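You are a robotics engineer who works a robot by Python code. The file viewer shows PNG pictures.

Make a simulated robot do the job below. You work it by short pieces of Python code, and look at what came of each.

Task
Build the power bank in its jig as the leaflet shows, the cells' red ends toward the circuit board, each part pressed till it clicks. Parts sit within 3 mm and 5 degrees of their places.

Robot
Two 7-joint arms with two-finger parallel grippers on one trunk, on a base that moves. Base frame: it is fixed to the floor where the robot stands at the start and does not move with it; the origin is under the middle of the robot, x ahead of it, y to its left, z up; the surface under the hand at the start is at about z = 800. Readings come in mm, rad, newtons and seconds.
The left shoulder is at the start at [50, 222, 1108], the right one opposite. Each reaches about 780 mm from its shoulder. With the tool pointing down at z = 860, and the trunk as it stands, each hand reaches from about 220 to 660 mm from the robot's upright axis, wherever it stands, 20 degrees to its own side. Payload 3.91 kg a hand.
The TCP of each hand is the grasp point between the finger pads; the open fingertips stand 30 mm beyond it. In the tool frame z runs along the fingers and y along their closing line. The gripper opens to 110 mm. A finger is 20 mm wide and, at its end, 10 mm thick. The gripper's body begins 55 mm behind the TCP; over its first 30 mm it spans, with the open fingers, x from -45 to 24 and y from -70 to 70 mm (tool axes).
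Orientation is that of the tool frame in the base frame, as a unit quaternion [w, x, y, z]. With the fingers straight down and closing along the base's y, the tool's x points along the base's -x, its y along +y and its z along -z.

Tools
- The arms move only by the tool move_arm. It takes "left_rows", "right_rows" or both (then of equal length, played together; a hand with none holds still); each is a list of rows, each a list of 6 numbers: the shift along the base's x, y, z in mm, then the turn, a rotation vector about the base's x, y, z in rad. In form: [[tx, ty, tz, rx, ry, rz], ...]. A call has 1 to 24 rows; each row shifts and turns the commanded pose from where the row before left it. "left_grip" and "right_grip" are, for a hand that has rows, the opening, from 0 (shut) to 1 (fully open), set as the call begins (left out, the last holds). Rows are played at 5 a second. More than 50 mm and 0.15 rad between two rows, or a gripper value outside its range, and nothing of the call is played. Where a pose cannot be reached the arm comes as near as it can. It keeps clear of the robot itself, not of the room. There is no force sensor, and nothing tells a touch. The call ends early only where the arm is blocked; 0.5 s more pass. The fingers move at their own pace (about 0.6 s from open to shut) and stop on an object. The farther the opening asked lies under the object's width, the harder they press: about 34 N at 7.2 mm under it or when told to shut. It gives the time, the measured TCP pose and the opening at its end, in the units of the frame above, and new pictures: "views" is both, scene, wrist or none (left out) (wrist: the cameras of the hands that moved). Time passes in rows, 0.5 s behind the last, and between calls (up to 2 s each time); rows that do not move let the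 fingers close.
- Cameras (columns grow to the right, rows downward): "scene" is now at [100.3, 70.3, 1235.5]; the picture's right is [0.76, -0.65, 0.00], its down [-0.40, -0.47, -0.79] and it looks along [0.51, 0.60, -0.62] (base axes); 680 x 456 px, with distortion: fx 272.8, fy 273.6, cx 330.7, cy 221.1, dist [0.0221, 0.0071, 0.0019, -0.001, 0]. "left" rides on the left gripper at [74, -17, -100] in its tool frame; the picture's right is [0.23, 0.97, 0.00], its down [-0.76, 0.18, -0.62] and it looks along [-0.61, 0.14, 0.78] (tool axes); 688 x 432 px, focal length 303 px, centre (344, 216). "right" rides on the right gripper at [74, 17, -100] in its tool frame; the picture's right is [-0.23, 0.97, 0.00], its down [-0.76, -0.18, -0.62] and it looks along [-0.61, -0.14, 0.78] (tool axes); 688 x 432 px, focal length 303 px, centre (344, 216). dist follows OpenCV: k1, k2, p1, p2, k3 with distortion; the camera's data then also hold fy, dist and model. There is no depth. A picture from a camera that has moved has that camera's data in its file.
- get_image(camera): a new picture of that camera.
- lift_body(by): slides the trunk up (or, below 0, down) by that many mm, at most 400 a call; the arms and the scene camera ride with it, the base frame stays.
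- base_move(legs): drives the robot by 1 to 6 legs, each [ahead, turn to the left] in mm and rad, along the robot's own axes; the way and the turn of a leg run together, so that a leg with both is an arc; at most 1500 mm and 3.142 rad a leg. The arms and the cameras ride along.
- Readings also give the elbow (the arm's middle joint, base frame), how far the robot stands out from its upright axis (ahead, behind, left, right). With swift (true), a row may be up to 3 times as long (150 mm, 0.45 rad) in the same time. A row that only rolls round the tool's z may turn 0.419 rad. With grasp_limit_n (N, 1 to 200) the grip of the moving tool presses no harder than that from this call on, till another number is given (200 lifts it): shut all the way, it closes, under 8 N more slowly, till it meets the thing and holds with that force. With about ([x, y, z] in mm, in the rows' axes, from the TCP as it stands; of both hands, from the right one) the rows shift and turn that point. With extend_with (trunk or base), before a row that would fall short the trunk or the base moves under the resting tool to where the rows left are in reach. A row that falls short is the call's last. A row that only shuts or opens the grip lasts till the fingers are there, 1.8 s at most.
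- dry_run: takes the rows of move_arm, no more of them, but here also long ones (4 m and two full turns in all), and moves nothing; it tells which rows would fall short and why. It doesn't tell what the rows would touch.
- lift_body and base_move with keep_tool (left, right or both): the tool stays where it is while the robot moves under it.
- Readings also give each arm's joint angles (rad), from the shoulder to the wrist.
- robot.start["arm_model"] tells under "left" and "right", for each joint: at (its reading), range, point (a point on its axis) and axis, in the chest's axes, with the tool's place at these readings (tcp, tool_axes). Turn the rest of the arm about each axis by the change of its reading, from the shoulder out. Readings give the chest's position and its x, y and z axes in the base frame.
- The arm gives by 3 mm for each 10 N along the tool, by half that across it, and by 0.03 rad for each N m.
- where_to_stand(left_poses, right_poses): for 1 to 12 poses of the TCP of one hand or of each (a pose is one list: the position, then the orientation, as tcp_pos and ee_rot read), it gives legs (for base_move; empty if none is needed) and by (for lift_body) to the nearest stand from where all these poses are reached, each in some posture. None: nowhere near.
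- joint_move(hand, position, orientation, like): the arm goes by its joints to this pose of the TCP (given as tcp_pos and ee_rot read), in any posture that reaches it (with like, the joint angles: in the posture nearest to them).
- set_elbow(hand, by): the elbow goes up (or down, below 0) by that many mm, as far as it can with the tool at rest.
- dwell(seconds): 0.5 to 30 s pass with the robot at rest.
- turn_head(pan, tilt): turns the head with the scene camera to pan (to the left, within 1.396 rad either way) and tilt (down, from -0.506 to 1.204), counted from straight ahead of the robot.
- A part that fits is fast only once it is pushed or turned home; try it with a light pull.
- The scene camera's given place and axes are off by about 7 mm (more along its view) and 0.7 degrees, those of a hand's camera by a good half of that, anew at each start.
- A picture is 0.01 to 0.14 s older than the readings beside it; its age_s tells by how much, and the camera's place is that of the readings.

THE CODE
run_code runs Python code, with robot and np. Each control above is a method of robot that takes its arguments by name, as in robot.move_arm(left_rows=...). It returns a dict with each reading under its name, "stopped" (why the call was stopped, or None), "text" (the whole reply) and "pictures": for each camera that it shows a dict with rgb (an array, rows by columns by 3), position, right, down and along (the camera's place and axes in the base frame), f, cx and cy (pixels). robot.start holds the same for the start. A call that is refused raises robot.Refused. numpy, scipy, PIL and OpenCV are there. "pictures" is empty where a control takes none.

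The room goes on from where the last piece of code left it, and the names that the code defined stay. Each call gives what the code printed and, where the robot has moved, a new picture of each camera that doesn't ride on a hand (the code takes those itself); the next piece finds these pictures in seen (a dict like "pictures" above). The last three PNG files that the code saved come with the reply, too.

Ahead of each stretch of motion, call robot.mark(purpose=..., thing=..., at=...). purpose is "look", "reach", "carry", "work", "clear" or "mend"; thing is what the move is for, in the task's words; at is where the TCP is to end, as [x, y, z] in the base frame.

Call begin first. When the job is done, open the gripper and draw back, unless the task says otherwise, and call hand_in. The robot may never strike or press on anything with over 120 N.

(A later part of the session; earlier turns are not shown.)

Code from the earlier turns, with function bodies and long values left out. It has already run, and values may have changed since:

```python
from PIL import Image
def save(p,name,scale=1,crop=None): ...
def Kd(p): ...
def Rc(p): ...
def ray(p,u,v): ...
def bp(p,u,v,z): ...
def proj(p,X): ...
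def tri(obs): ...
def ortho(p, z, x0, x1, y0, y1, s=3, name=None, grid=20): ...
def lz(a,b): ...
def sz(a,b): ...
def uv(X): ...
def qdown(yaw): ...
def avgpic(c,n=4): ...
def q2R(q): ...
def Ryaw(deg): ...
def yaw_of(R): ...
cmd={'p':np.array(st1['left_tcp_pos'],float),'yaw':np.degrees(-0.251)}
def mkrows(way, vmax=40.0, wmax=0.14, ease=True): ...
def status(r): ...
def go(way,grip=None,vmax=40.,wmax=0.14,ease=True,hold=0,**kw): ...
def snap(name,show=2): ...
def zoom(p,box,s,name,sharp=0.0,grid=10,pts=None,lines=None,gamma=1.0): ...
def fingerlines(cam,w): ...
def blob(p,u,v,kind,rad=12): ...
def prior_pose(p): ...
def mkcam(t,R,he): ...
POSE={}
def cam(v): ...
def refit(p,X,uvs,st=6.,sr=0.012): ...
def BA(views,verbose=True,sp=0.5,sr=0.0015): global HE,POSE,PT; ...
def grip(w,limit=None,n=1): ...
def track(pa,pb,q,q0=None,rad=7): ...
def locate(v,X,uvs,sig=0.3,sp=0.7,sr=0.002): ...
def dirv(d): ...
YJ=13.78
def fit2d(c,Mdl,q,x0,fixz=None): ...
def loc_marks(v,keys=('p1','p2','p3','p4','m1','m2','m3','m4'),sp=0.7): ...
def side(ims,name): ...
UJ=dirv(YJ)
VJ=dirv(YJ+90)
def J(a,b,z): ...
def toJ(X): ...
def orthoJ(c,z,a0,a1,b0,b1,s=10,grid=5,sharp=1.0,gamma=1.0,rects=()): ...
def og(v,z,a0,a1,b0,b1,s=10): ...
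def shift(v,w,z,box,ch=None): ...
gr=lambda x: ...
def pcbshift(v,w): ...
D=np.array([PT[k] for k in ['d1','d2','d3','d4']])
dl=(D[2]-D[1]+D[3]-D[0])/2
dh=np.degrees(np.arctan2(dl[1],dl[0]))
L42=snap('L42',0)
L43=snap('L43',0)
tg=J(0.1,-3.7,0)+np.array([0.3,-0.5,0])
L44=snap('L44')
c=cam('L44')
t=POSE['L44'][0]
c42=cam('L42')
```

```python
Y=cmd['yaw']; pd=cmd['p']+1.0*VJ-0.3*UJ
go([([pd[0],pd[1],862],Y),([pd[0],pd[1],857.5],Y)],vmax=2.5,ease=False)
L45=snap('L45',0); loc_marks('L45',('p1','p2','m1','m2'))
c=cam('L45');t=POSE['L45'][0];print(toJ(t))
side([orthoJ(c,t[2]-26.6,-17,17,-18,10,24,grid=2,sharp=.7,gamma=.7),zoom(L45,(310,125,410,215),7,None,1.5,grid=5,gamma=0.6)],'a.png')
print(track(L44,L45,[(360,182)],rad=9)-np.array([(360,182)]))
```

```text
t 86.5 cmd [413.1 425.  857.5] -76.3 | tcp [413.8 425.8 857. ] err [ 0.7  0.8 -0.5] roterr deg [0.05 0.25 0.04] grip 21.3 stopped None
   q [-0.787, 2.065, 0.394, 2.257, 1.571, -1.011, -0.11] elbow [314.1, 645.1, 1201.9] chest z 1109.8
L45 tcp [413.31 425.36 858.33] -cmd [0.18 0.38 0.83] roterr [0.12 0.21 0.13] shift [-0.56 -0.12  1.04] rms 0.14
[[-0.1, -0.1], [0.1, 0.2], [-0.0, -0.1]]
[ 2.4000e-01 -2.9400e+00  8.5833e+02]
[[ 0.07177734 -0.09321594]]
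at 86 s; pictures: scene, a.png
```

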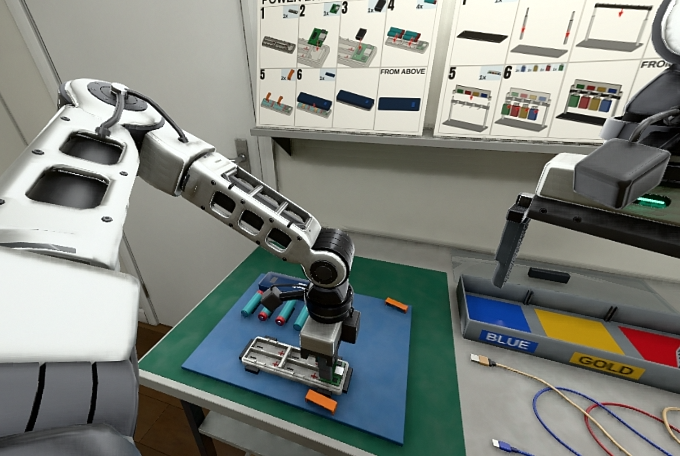

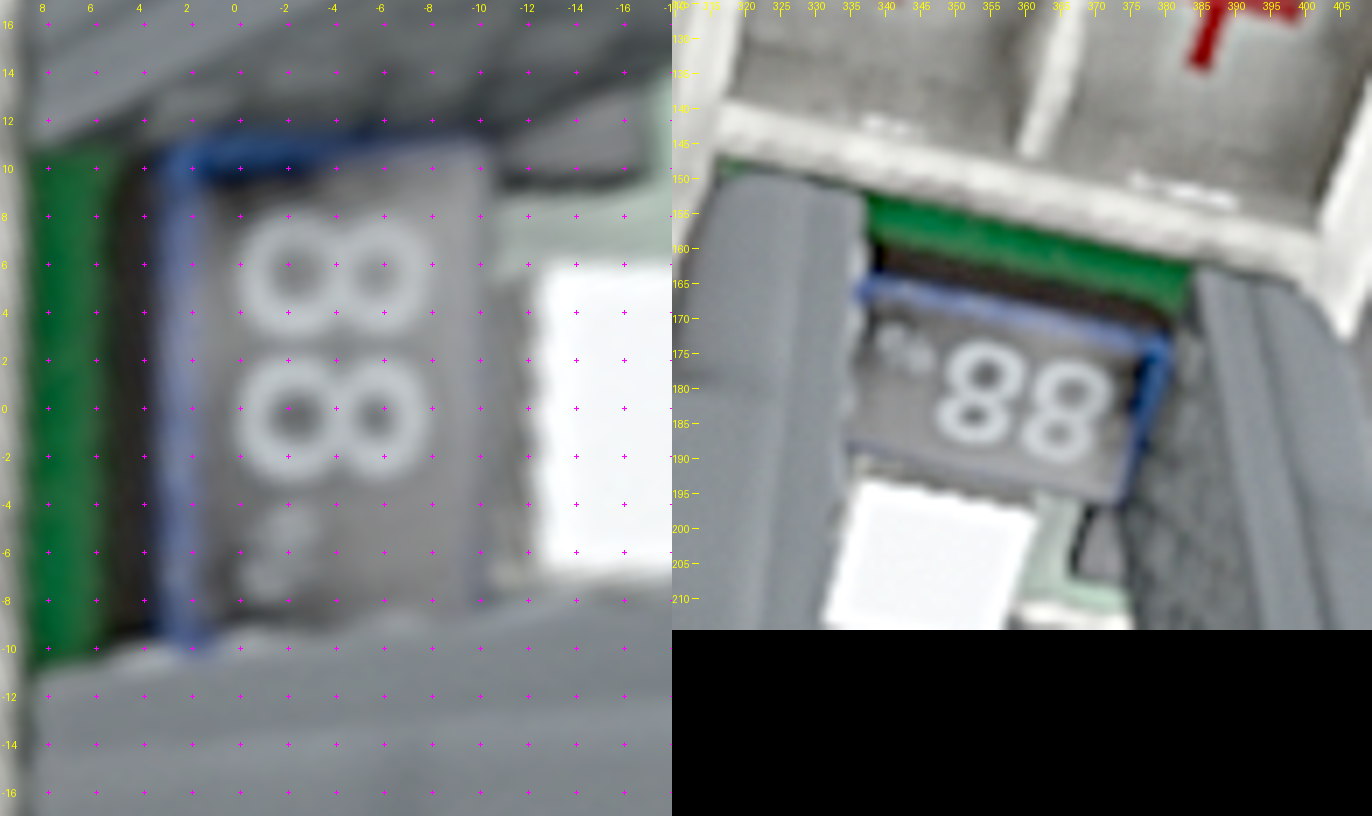

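```python
pd=cmd['p']-0.2*VJ-0.4*UJ
go([([pd[0],pd[1],855.2],Y)],vmax=2.5,ease=False)
L46=snap('L46',0); loc_marks('L46',('p1','p2','m1','m2'))
print(track(L44,L46,[(360,182)],rad=9)-np.array([(360,182)]))
grip(29,200)
L47=snap('L47',0); loc_marks('L47',('p1','p2','m1','m2'))
print(toJ(POSE['L46'][0]),toJ(POSE['L47'][0]))
side([orthoJ(cam(v),830.4,-17,17,-18,10,24,grid=2,sharp=.7,gamma=.7) for v in ['L46','L47']],'a.png')
```

```text
t 86.8 cmd [412.8 424.7 855.2] -76.3 | tcp [413.7 425.9 857.6] err [0.9 1.2 2.4] roterr deg [0.05 0.25 0.04] grip 21.3 stopped None
   q [-0.791, 2.066, 0.394, 2.257, 1.567, -1.009, -0.108] elbow [311.5, 648.7, 1202.2] chest z 1109.9
L46 tcp [413.17 425.45 858.01] -cmd [0.38 0.75 2.81] roterr [0.09 0.15 0.15] shift [-0.61  0.06  0.69] rms 0.12
[[-0.1, -0.1], [0.1, 0.2], [-0.0, -0.0]]
[[-0.09591675  0.29769897]]
t 87.5 cmd [412.8 424.7 855.2] -76.3 | tcp [413.8 425.5 857.6] err [1.  0.8 2.4] roterr deg [0.14 0.18 0.04] grip 27.1 stopped None
   q [-0.792, 2.07, 0.394, 2.257, 1.566, -1.007, -0.105] elbow [314.7, 644.8, 1199.5] chest z 1109.9
L47 tcp [413.37 425.16 857.94] -cmd [0.58 0.47 2.74] roterr [0.16 0.1  0.17] shift [-0.48  0.17  0.66] rms 0.11
[[0.1, -0.0], [-0.1, 0.2], [-0.0, -0.1]]
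[ 1.2000e-01 -2.8100e+00  8.5801e+02] [ 2.4000e-01 -3.1400e+00  8.5794e+02]
at 88 s; pictures: scene, a.png
```

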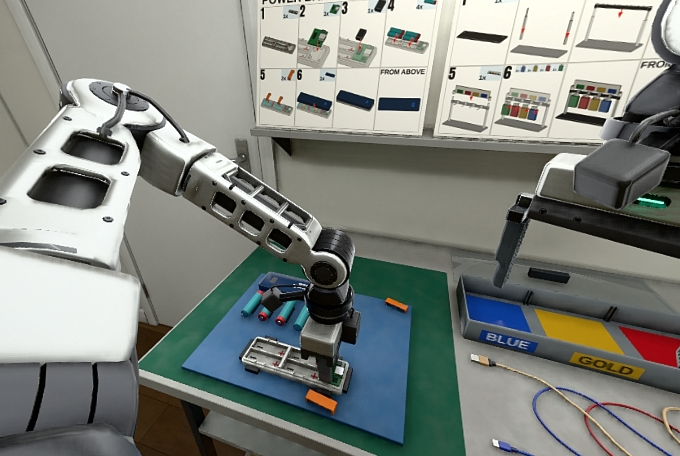

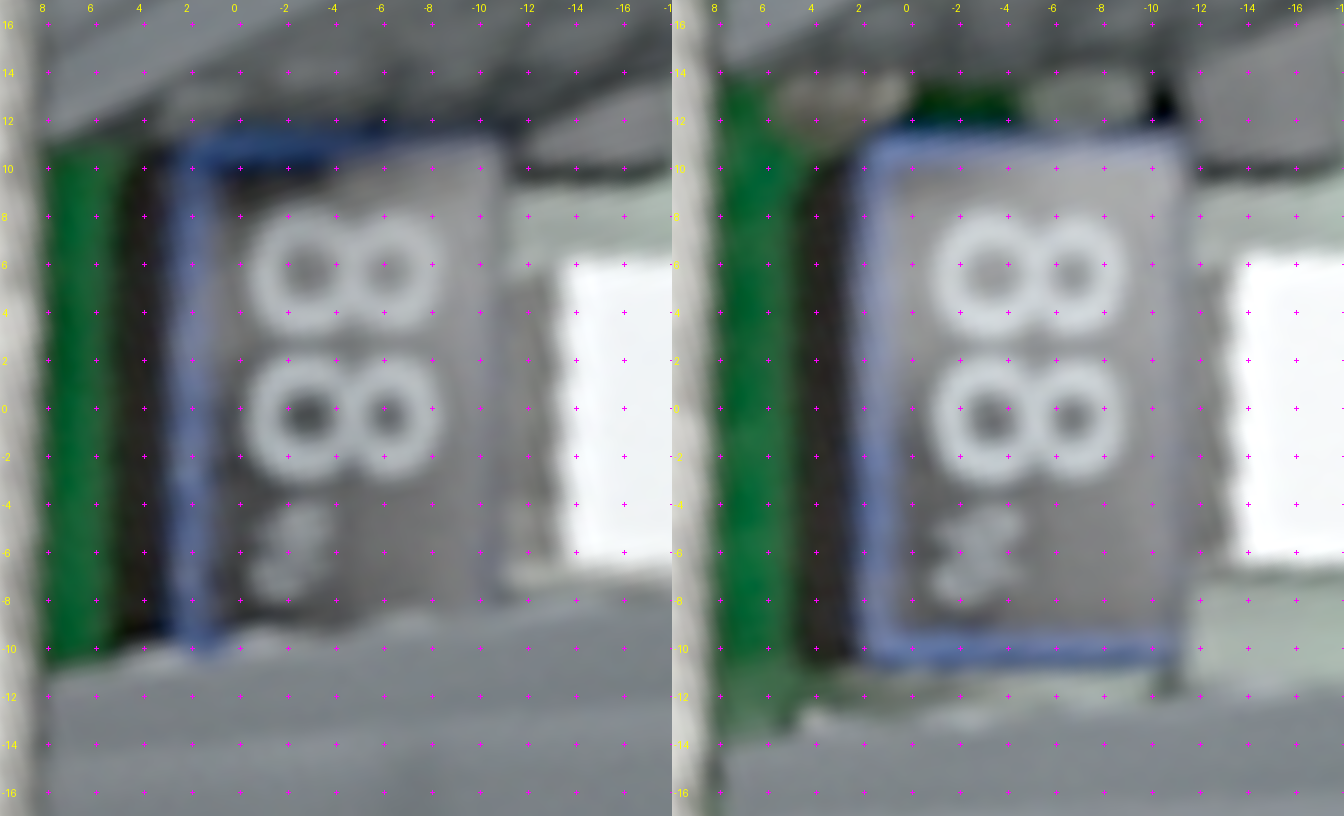

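```python
pp=J(0.1,-3.8,0)+np.array([-0.1,-0.4,0])
robot.mark(purpose="work", thing="display", at=[pp[0],pp[1],862])
go([([pd[0],pd[1],868],Y)],vmax=7,ease=False)
L48=snap('L48',0); loc_marks('L48',('p1','p2','m1','m2'))
go([([pp[0],pp[1],867],Y),([pp[0],pp[1],861.5],Y)],grip=0,vmax=1.6,ease=False)
L49=snap('L49',0); loc_marks('L49',('p1','p2','m1','m2'))
go([([pp[0],pp[1],853],Y)],vmax=3,ease=False,hold=1)
L50=snap('L50',0); loc_marks('L50',('p1','p2','m1','m2'))
side([orthoJ(cam(v),830.4,-17,17,-18,10,16,grid=2,sharp=.7,gamma=.7) for v in ['L48','L49','L50']],'a.png')
```

```text
t 88.5 cmd [412.8 424.7 868. ] -76.3 | tcp [411.  425.  867.2] err [-1.8  0.3 -0.8] roterr deg [0.14 0.18 0.13] grip 29.0 stopped None
   q [-0.745, 2.053, 0.393, 2.269, 1.595, -1.042, -0.12] elbow [306.6, 647.7, 1205.3] chest z 1109.8
L48 tcp [412.61 425.8  869.19] -cmd [-0.18  1.1   1.19] roterr [0.2  0.2  0.25] shift [0.3  0.92 1.44] rms 0.09
[[-0.0, 0.0], [0.1, 0.1], [-0.0, -0.1]]
t 90.0 cmd [413.3 424.1 861.5] -76.3 | tcp [414.2 424.7 861. ] err [ 0.9  0.6 -0.5] roterr deg [0.14 0.18 0.13] grip 0.1 stopped None
   q [-0.773, 2.066, 0.394, 2.26, 1.58, -1.019, -0.112] elbow [311.8, 646.3, 1201.2] chest z 1109.8
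L49 tcp [413.77 425.13 862.74] -cmd [0.49 1.04 1.24] roterr [0.22 0.22 0.26] shift [-0.29  0.4   1.29] rms 0.1
[[0.1, 0.1], [-0.0, 0.1], [-0.1, -0.2]]
t 90.9 cmd [413.3 424.1 853. ] -76.3 | tcp [414.2 424.4 860.5] err [0.9 0.3 7.5] roterr deg [ 0.27 -0.21  0.13] grip 0.1 stopped None
   q [-0.78, 2.07, 0.394, 2.258, 1.571, -1.012, -0.106] elbow [312.9, 647.0, 1202.2] chest z 1110.7
L50 tcp [413.84 424.53 861.09] -cmd [0.56 0.45 8.09] roterr [ 0.33 -0.21  0.14] shift [-0.12  0.74  0.63] rms 0.17
[[-0.2, -0.0], [0.3, -0.0]]
at 91 s; pictures: scene, a.png
```

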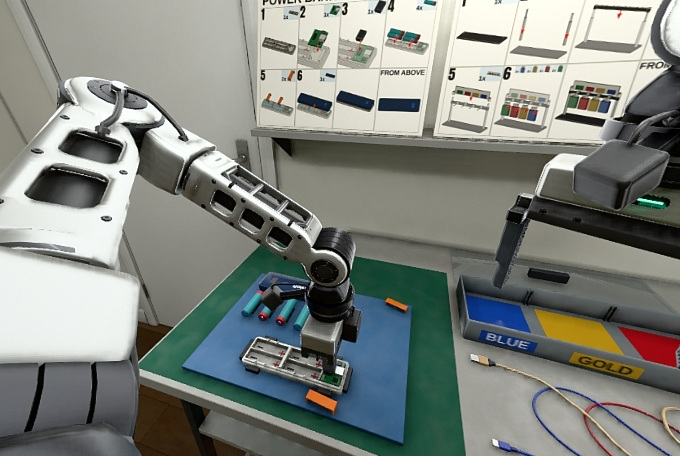

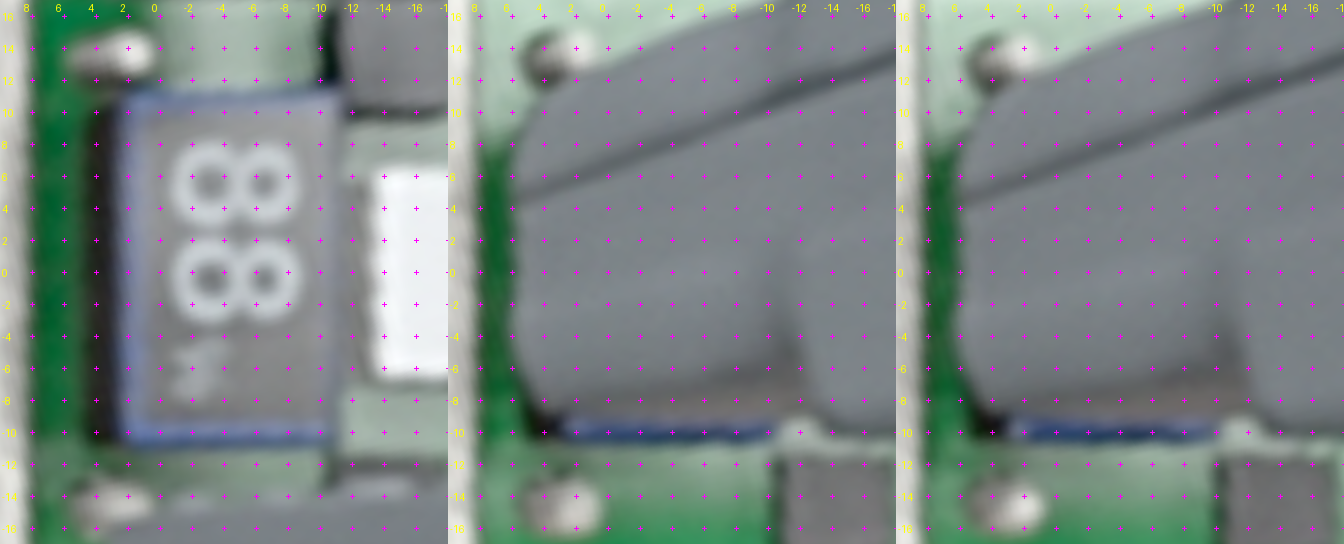

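```python
orthoJ(cam('L1'),817.2,55,165,70,250,7,grid=10).save('a.png')
side([orthoJ(cam('L41'),817.2,55,165,70,190,6,grid=10),orthoJ(cam('L2'),817.2,55,165,70,190,6,grid=10)],'b.png')
im1=orthoJ(cam('L7'),820.7,-30,30,0,155,9,gamma=1.8);im2=orthoJ(cam('L2'),820.7,-30,30,0,155,9,gamma=1.8)
im=Image.new('RGB',(im1.width,im1.height*2));im.paste(im1,(0,0));im.paste(im2,(0,im1.height));im.save('c.png')
```

```text
at 91 s; pictures: a.png, b.png, c.png
```

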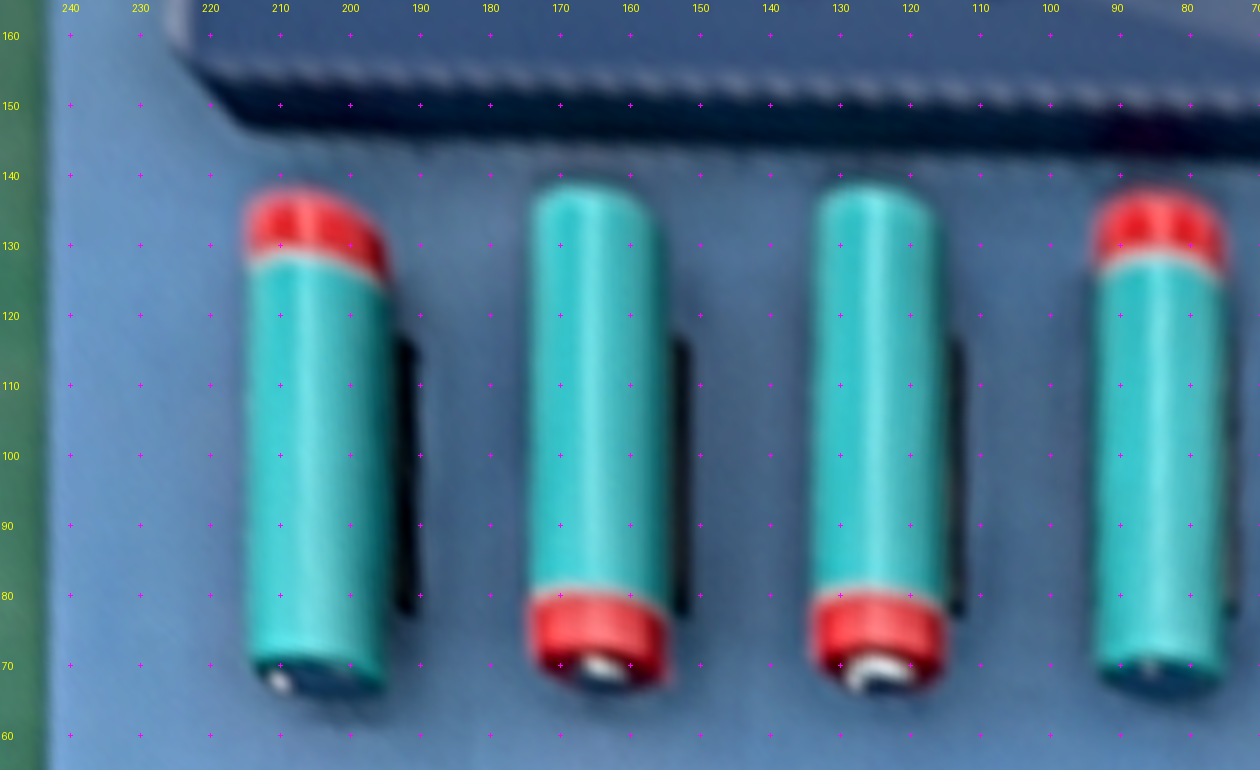

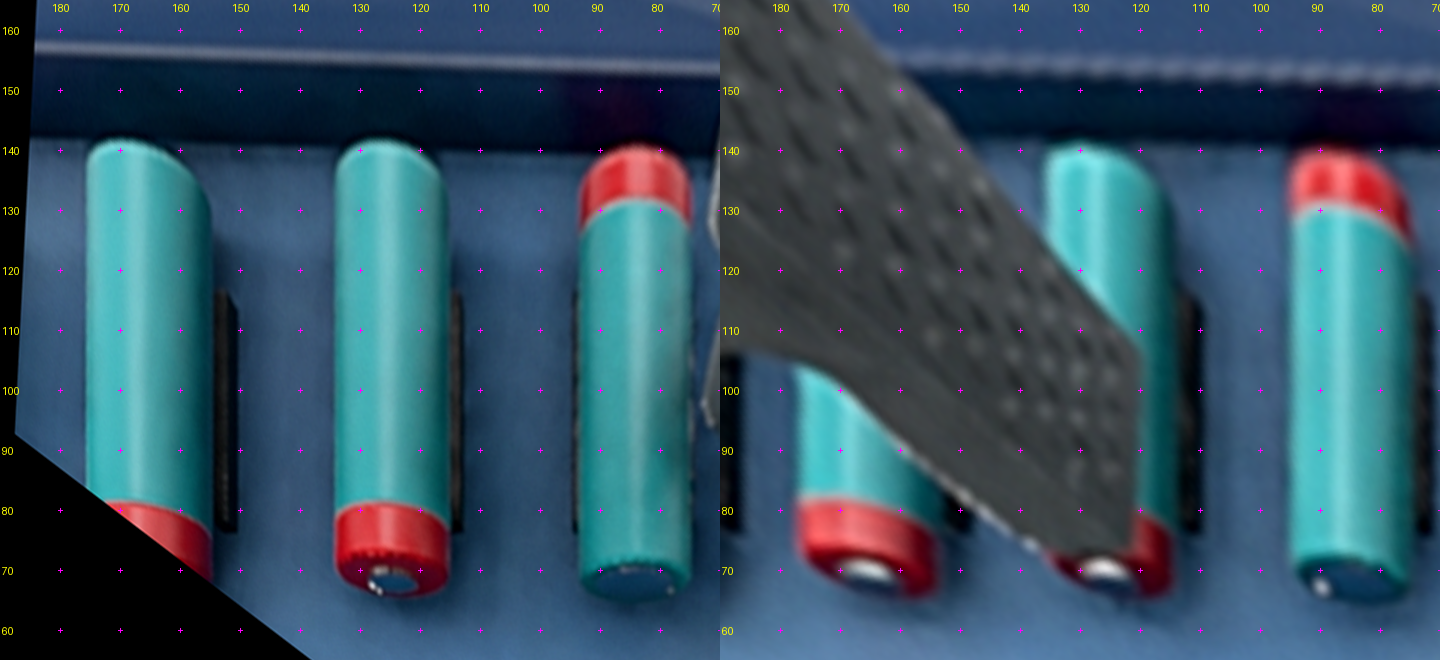

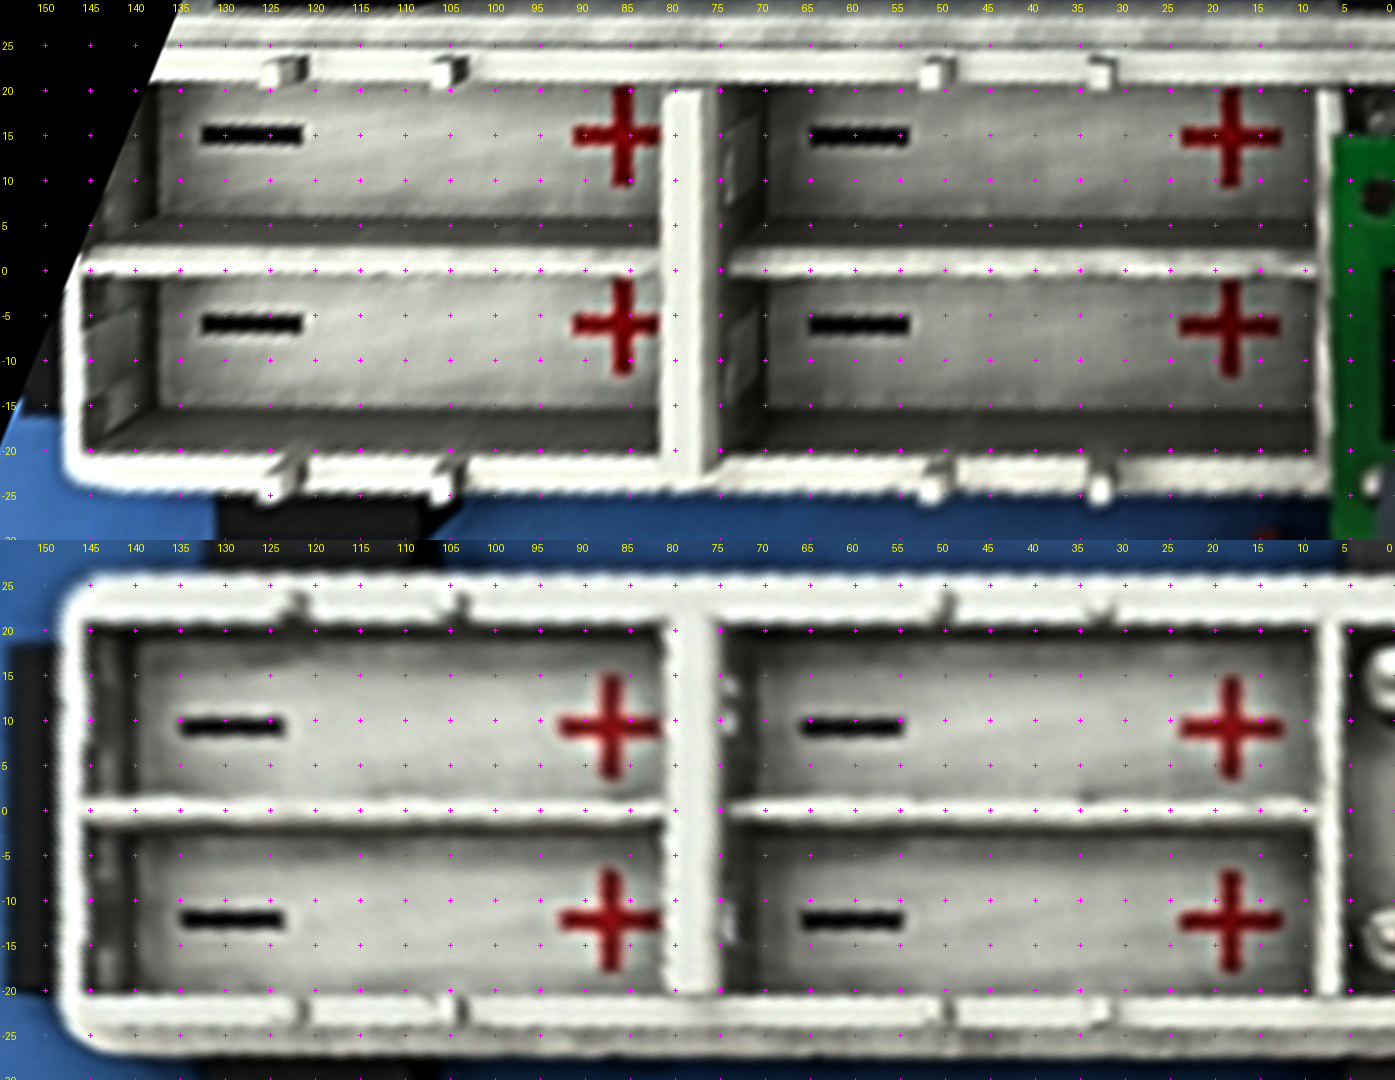

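```python
CB=[84.1,124.3,164.1,204.2]
g=J(100.1,CB[0],0)+np.array([0,-0.3,0])
robot.mark(purpose="reach", thing="cell", at=[g[0],g[1],852])
go([([pp[0],pp[1],866],Y)],vmax=7,ease=False)
go([([425,440,880],-62),([470,510,884],-10),([g[0],g[1],868],YJ-0.1)],grip=29)
L51=snap('L51'); POSE['L51']=prior_pose(L51)
orthoJ(cam('L51'),819,55,145,60,140,10,grid=5).save('a.png')
```

```text
t 91.7 cmd [413.3 424.1 866. ] -76.3 | tcp [412.8 424.  865.1] err [-0.5 -0.1 -0.9] roterr deg [0.07 0.09 0.38] grip 0.1 stopped None
   q [-0.752, 2.059, 0.391, 2.267, 1.592, -1.033, -0.115] elbow [308.3, 648.1, 1202.4] chest z 1109.5
t 94.6 cmd [489.6 533.4 868. ] 13.7 | tcp [489.3 534.2 867.5] err [-0.3  0.8 -0.5] roterr deg [ 0.13 -0.1   0.1 ] grip 28.7 stopped None
   q [-0.597, 1.885, 0.237, 1.894, 1.709, -1.133, 0.913] elbow [273.6, 679.8, 1175.2] chest z 1107.6
at 95 s; pictures: scene, L51.png, a.png
```

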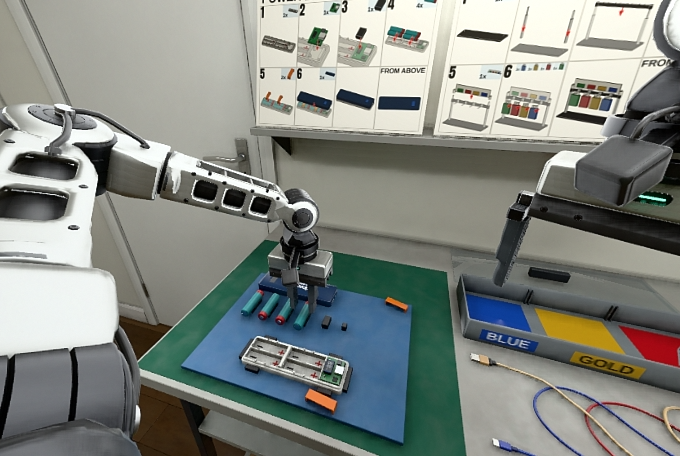

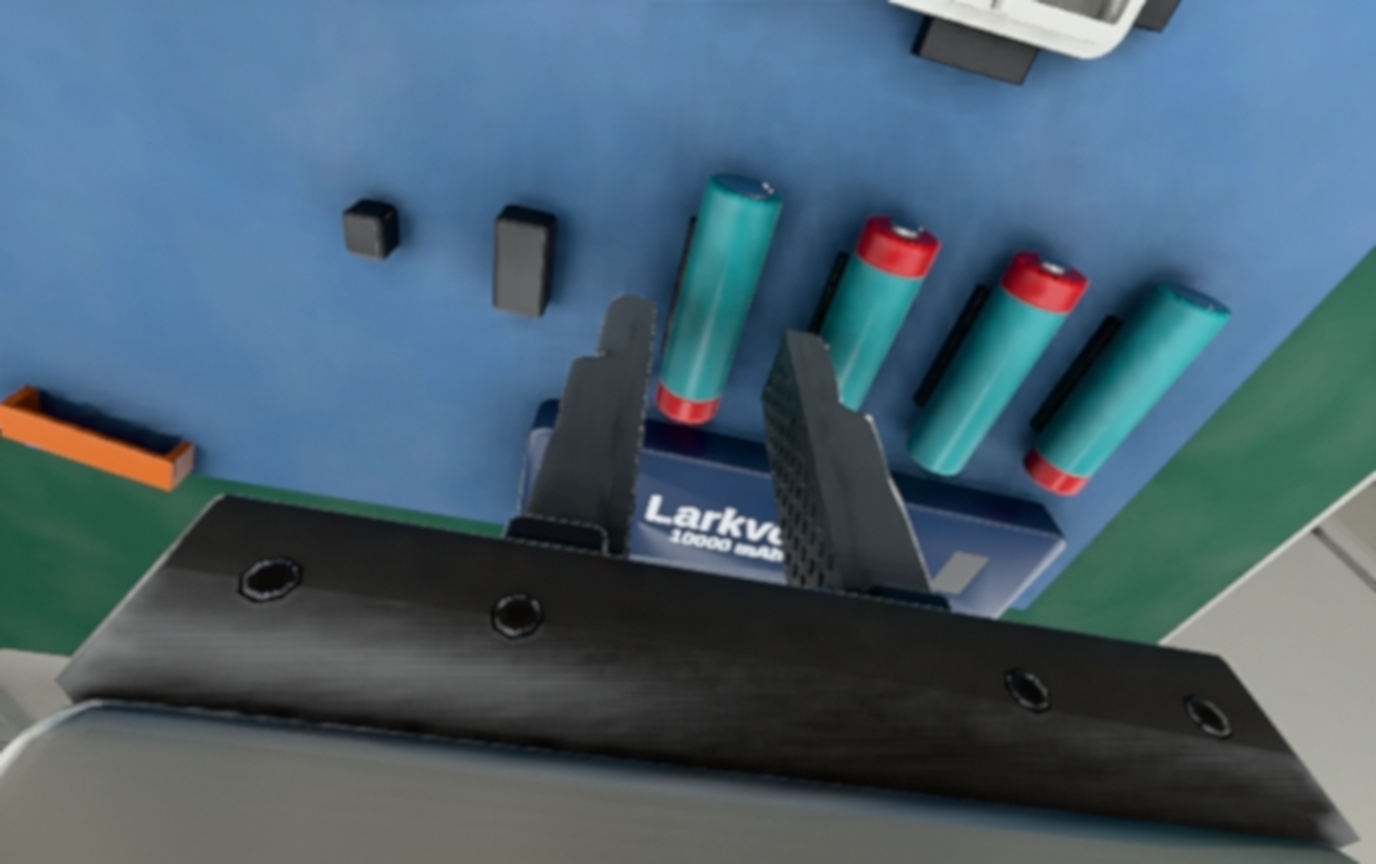

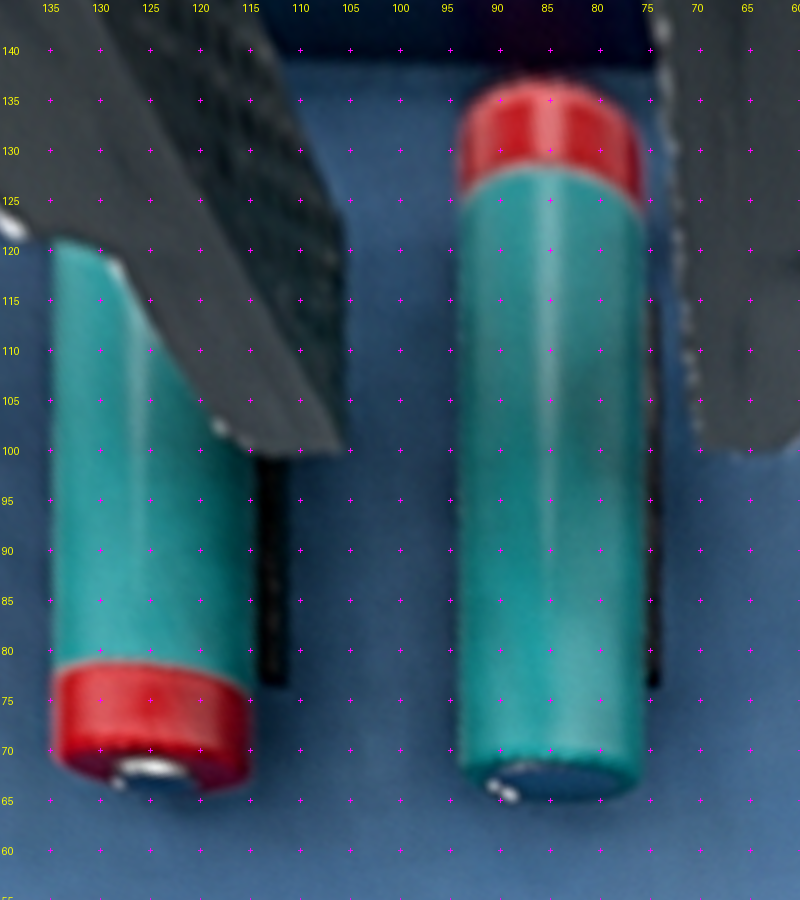

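```python
print(toJ(POSE['L51'][0]))
g=cmd['p']+(J(99.2,84.8,0)-np.r_[POSE['L51'][0][:2],0])
go([([g[0],g[1],851.8],cmd['yaw'])],vmax=9,ease=False)
grip(0,15)
L52=snap('L52',0); POSE['L52']=prior_pose(L52)
tg=J(-11.2,41.5,0)+np.array([0.2,-0.5,0])
robot.mark(purpose="carry", thing="cell", at=[tg[0],tg[1],856])
go([([g[0]-3,g[1]-2,872],10),([450,505,890],-30),([tg[0]+3,tg[1]+2,878],-72),([tg[0],tg[1],868],YJ-90-0.2)])
L53=snap('L53')
```

```text
[100.3   84.63 867.89]
t 95.5 cmd [488.5 533.3 851.8] 13.7 | tcp [489.2 533.3 852.4] err [0.7 0.  0.6] roterr deg [ 0.13 -0.1   0.1 ] grip 28.7 stopped None
   q [-0.651, 1.894, 0.239, 1.89, 1.695, -1.084, 0.922] elbow [277.4, 678.0, 1174.9] chest z 1107.6
t 97.4 cmd [488.5 533.3 851.8] 13.7 | tcp [489.9 533.5 857.2] err [1.4 0.2 5.4] roterr deg [-0.09 -0.24 -0.13] grip 0.0 stopped None
   q [-0.641, 1.892, 0.243, 1.887, 1.703, -1.094, 0.909] elbow [278.2, 680.0, 1175.6] chest z 1107.9
t 100.3 cmd [391.8 465.3 868. ] -76.4 | tcp [391.5 466.  869.1] err [-0.3  0.7  1.1] roterr deg [-0.23 -0.11  0.07] grip 0.0 stopped None
   q [-0.433, 1.754, 0.155, 2.342, 1.491, -1.248, -0.243] elbow [246.2, 699.4, 1151.1] chest z 1105.6
at 100 s; pictures: scene, L53.png
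```

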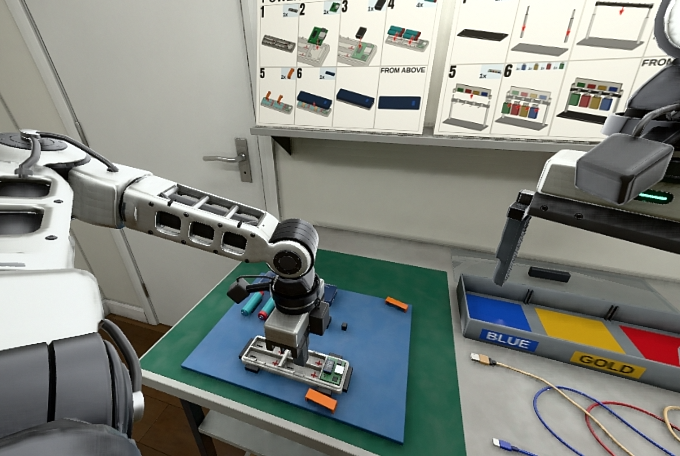

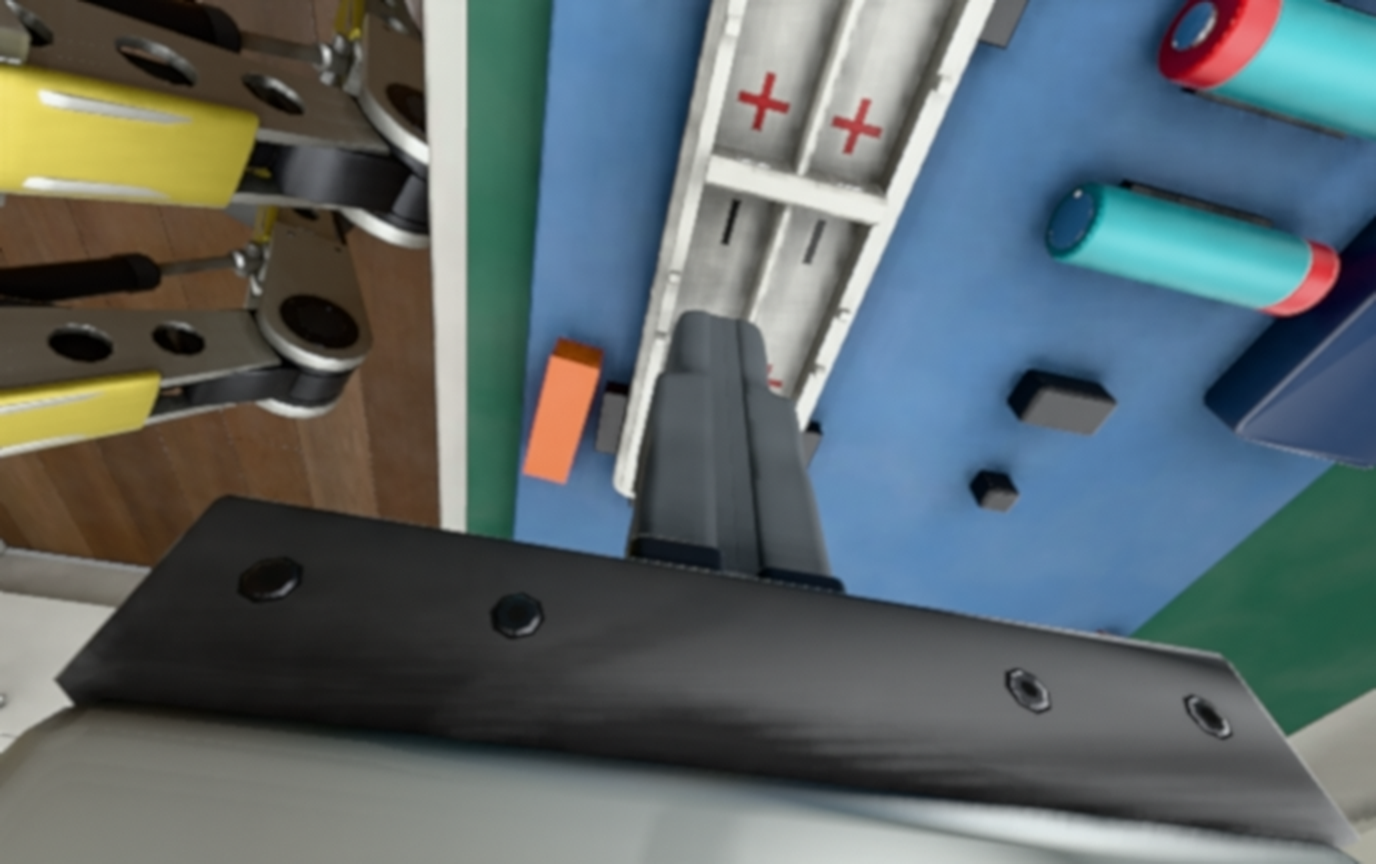

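```python
PT['p3']=J(-11.2,19.57+71.85,811.27);PT['p4']=J(11.2,19.57+71.85,811.27)
loc_marks('L53',('p3','p4','m1','m2'))
orthoJ(cam('L53'),817.2,55,145,60,140,9,grid=5).save('a.png')
g=J(99.6,84.6,0)+np.array([-0.2,-0.3,0])
robot.mark(purpose="mend", thing="cell", at=[g[0],g[1],847])
go([([410,478,882],-60),([470,522,880],0),([g[0],g[1],864],YJ-0.1),([g[0],g[1],846.6],YJ-0.1)],grip=29,grasp_limit_n=200)
L54=snap('L54',0); POSE['L54']=prior_pose(L54)
r=grip(0,18)
L55=snap('L55',0); POSE['L55']=prior_pose(L55)
side([zoom(L54,(300,60,430,260),5,None,1.0),zoom(L55,(300,60,430,260),5,None,1.0)],'b.png')
```

```text
L53 tcp [391.62 465.76 869.31] -cmd [-0.2   0.47  1.31] roterr [-0.11 -0.15  0.14] shift [0.04 0.29 0.57] rms 0.08
[[-0.1, 0.0], [0.0, -0.2], [0.0, -0.0], [0.0, 0.1]]
t 103.8 cmd [488.8 533.7 846.6] 13.7 | tcp [490.  535.6 847.4] err [1.2 1.9 0.8] roterr deg [0.  0.  0.1] grip 28.9 stopped None
   q [-0.672, 1.894, 0.246, 1.881, 1.696, -1.072, 0.915] elbow [277.2, 680.1, 1175.3] chest z 1105.6
t 104.5 cmd [488.8 533.7 846.6] 13.7 | tcp [489.  534.8 846.8] err [0.2 1.1 0.2] roterr deg [-0.35  0.07  0.21] grip 17.7 stopped None
   q [-0.667, 1.888, 0.244, 1.883, 1.696, -1.072, 0.915] elbow [278.1, 677.9, 1172.7] chest z 1105.6
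at 105 s; pictures: scene, a.png, b.png
```

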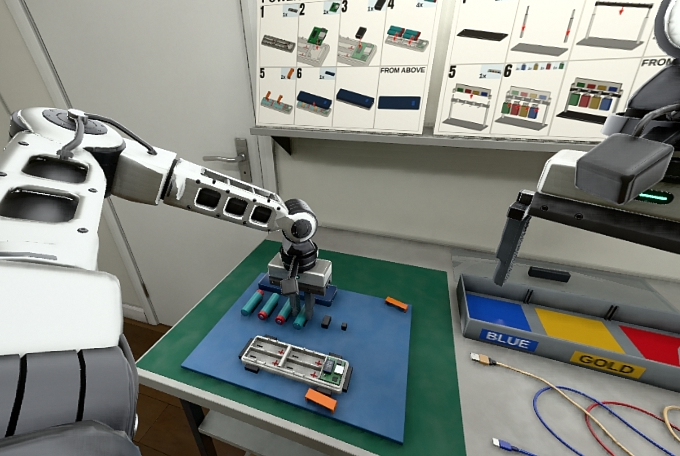

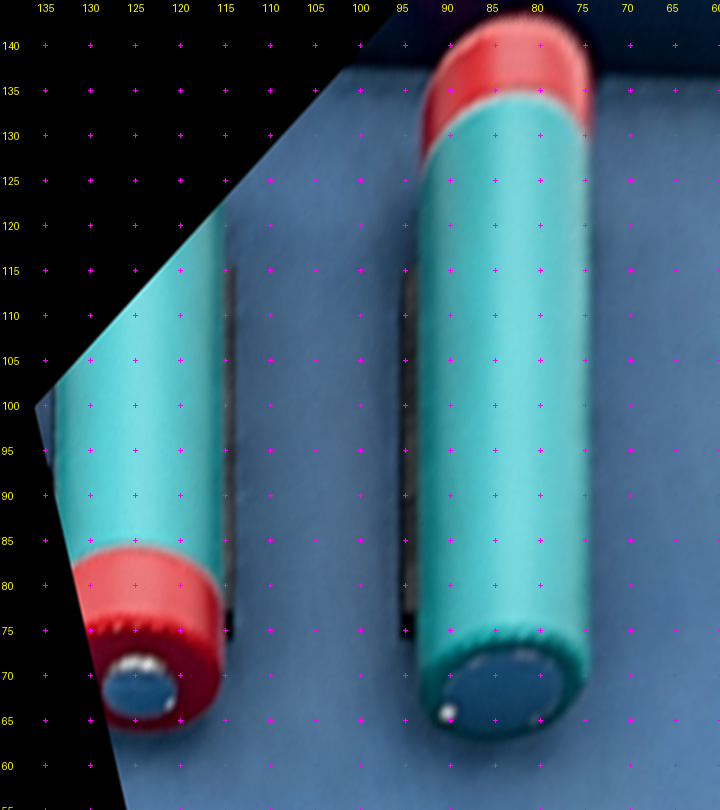

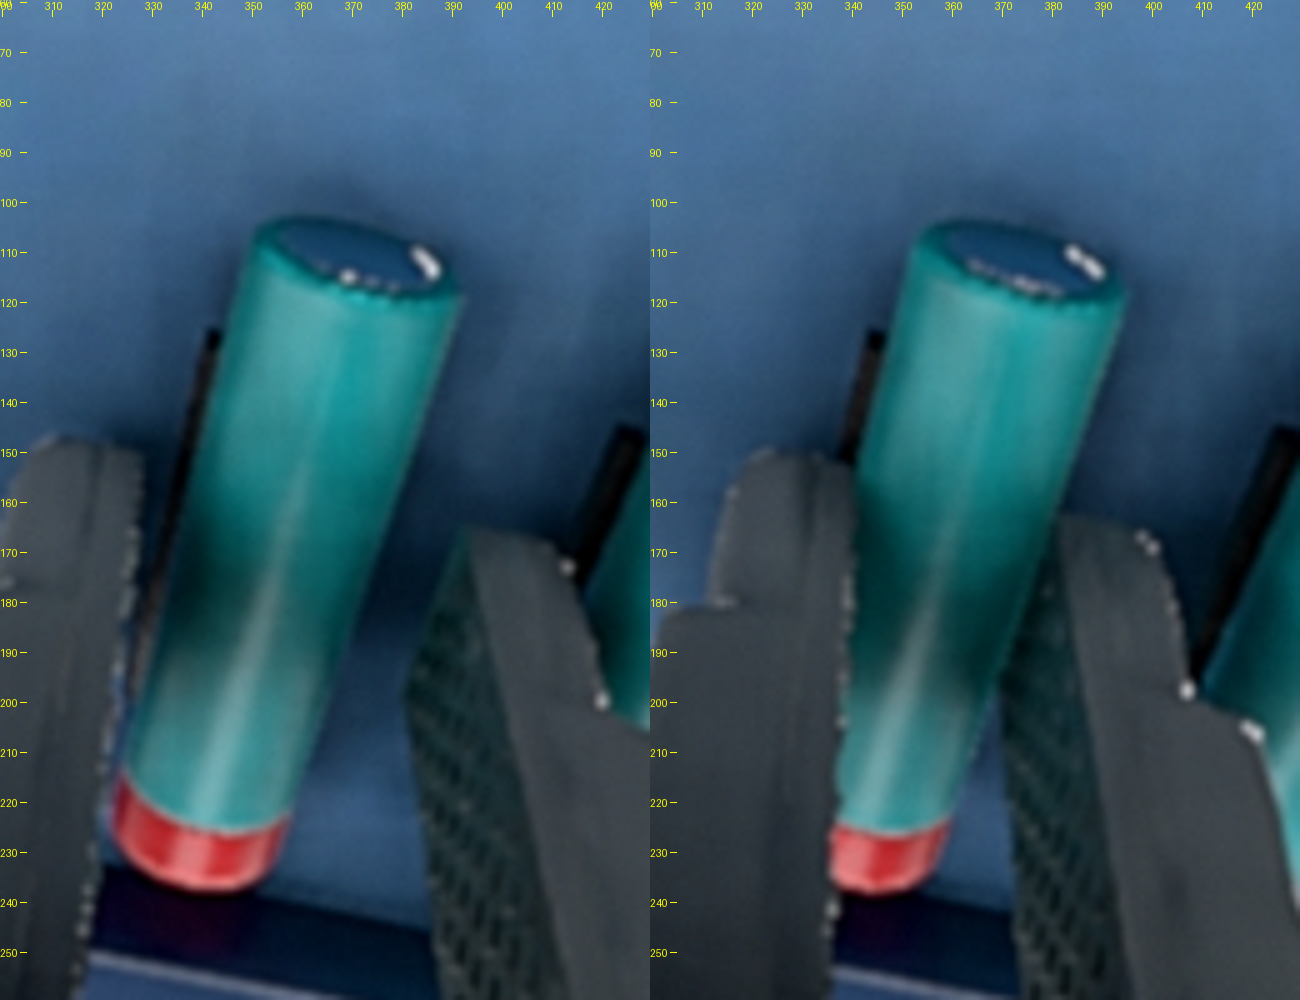

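```python
tg=J(-11.2,41.5,0)+np.array([0.2,-0.5,0])
robot.mark(purpose="carry", thing="cell", at=[tg[0],tg[1],856])
go([([g[0]-2,g[1]-1,868],12),([450,505,890],-30),([tg[0]+3,tg[1]+2,878],-72),([tg[0],tg[1],866],YJ-90-0.2)])
L56=snap('L56')
loc_marks('L56',('p3','p4','m2'))
def cellmodel(ctr,yaw,pitch=0,R=9.15,Lb=64.2,band=8.6):
    # ctr: middle of the body; yaw: heading of minus->red
    ax=dirv(yaw)*np.cos(np.radians(pitch))+np.array([0,0,np.sin(np.radians(pitch))]); e1=dirv(yaw+90); e2=np.cross(ax,e1)
    t=np.linspace(0,2*np.pi,49)[:,None]
    ring=lambda s:ctr+s*ax+R*(np.cos(t)*e1+np.sin(t)*e2)
    return ax,e1,e2,[ring(-Lb/2),ring(Lb/2-band),ring(Lb/2)]
def celllines(c,ctr,yaw,pitch=0):
    ax,e1,e2,rings=cellmodel(ctr,yaw,pitch); Ls=[proj(c,r) for r in rings]
    w=c['position']-ctr; w=w-(w@ax)*ax; d=np.linalg.norm(w); w/=d; n=np.cross(ax,w)
    for s in(-1,1):
        o=9.15*(w*9.15/d+s*n*np.sqrt(1-(9.15/d)**2)); Ls.append(proj(c,[ctr+o-32.1*ax,ctr+o+32.1*ax]))
    return Ls
c=cam('L56');t=POSE['L56'][0];print(toJ(t))
zoom(L56,(300,60,430,260),6,'a.png',1.0,lines=celllines(c,t-[0,0,30],yaw_of(POSE['L56'][1])))
```

```text
t 107.7 cmd [391.8 465.3 866. ] -76.4 | tcp [392.  465.4 865.6] err [ 0.2  0.1 -0.4] roterr deg [-0.02  0.16 -0.09] grip 17.4 stopped None
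   q [-0.442, 1.761, 0.155, 2.342, 1.494, -1.243, -0.246] elbow [249.9, 695.9, 1149.7] chest z 1106.3
L56 tcp [391.22 465.97 866.5 ] -cmd [-0.6   0.68  0.5 ] roterr [ 0.06  0.16 -0.1 ] shift [-0.64  0.74  0.44] rms 0.07
[[-0.1, -0.1], [0.1, 0.0], [0.0, 0.0]]
[-11.54  41.77 866.5 ]
at 108 s; pictures: scene, L56.png, a.png
```

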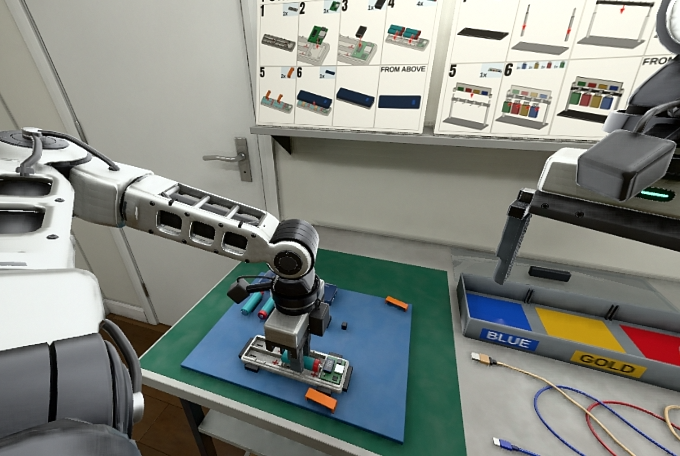

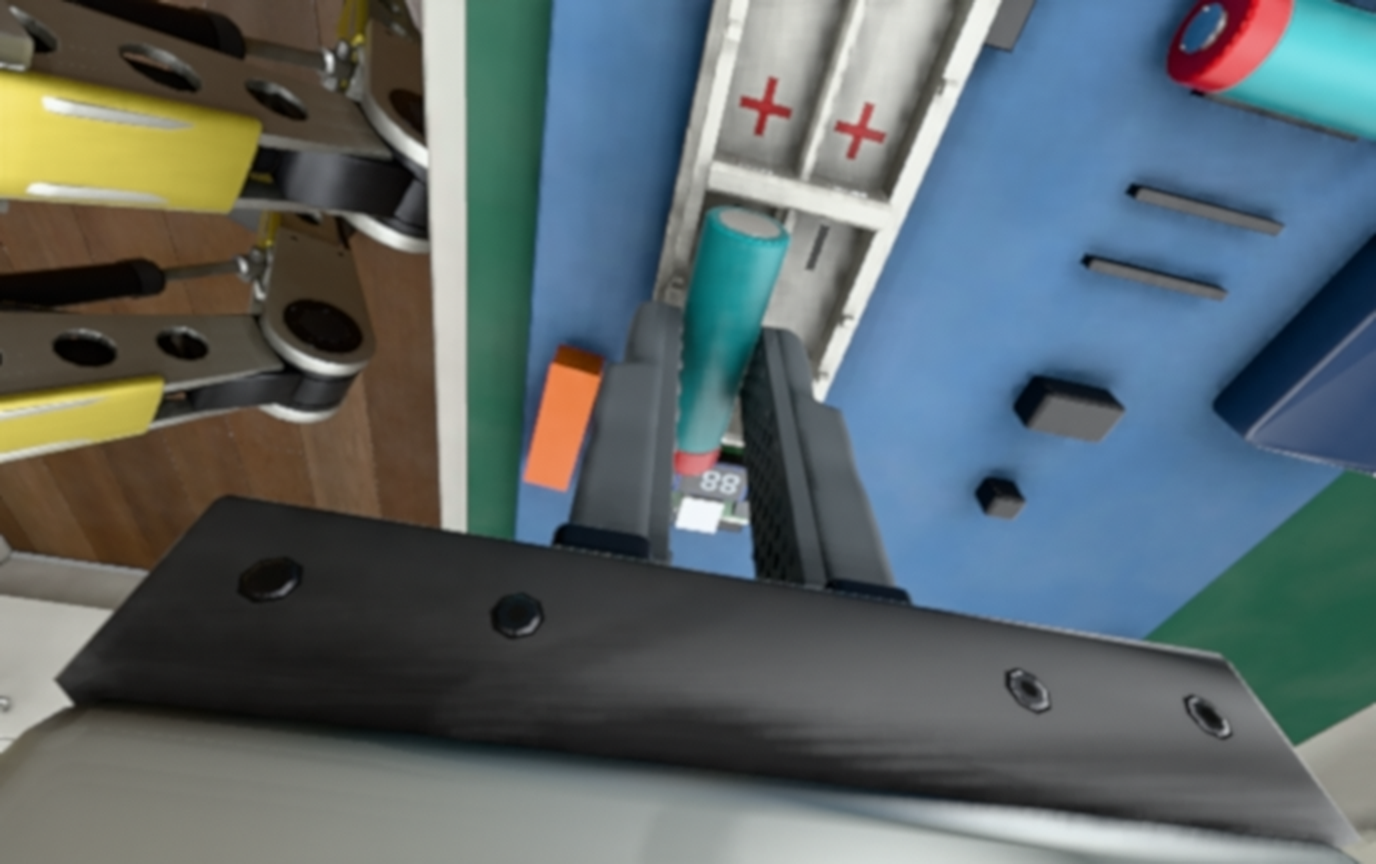

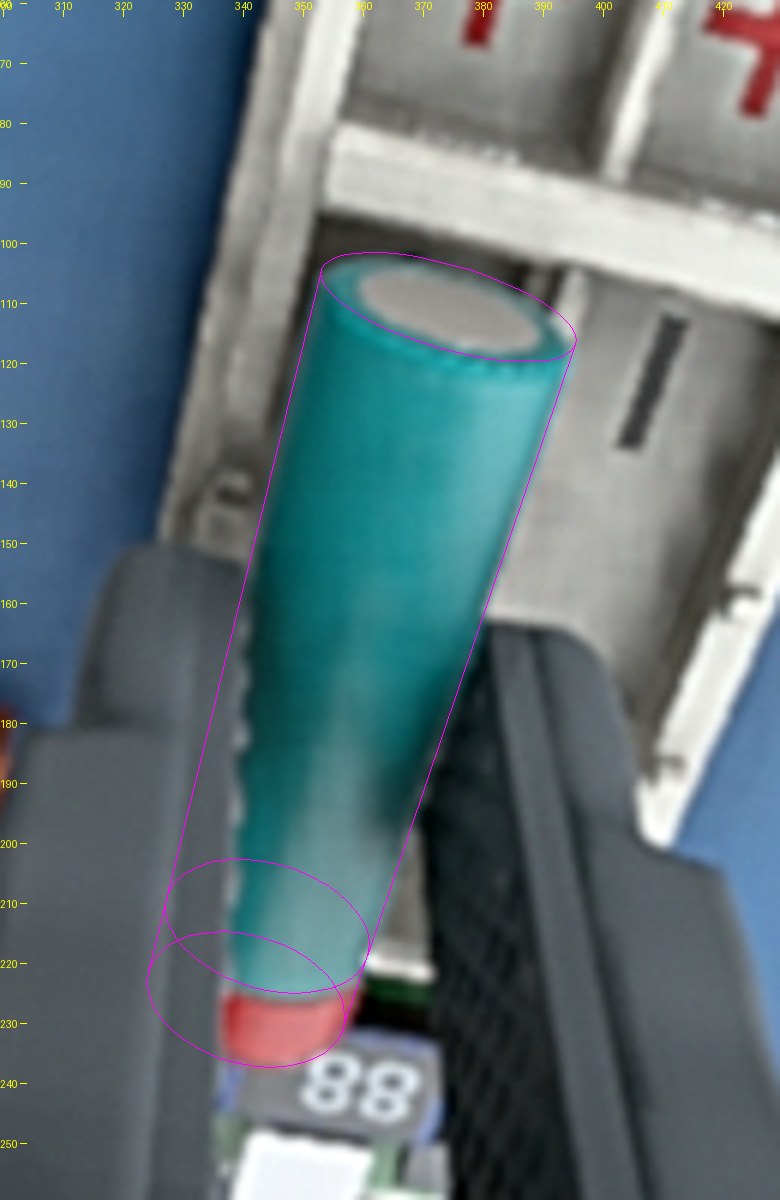

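```python
ims=[orthoJ(cam('L53'),822.9,-26,26,66,88,16,grid=2,gamma=2),orthoJ(cam('L7'),822.9,-26,26,66,88,16,grid=2,gamma=2),orthoJ(cam('L44'),822.9,-26,26,-2,18,16,grid=2,gamma=2),orthoJ(cam('L21'),822.9,-26,26,-2,18,16,grid=2,gamma=2)]
side(ims,'a.png')
```

```text
at 108 s; pictures: a.png
```

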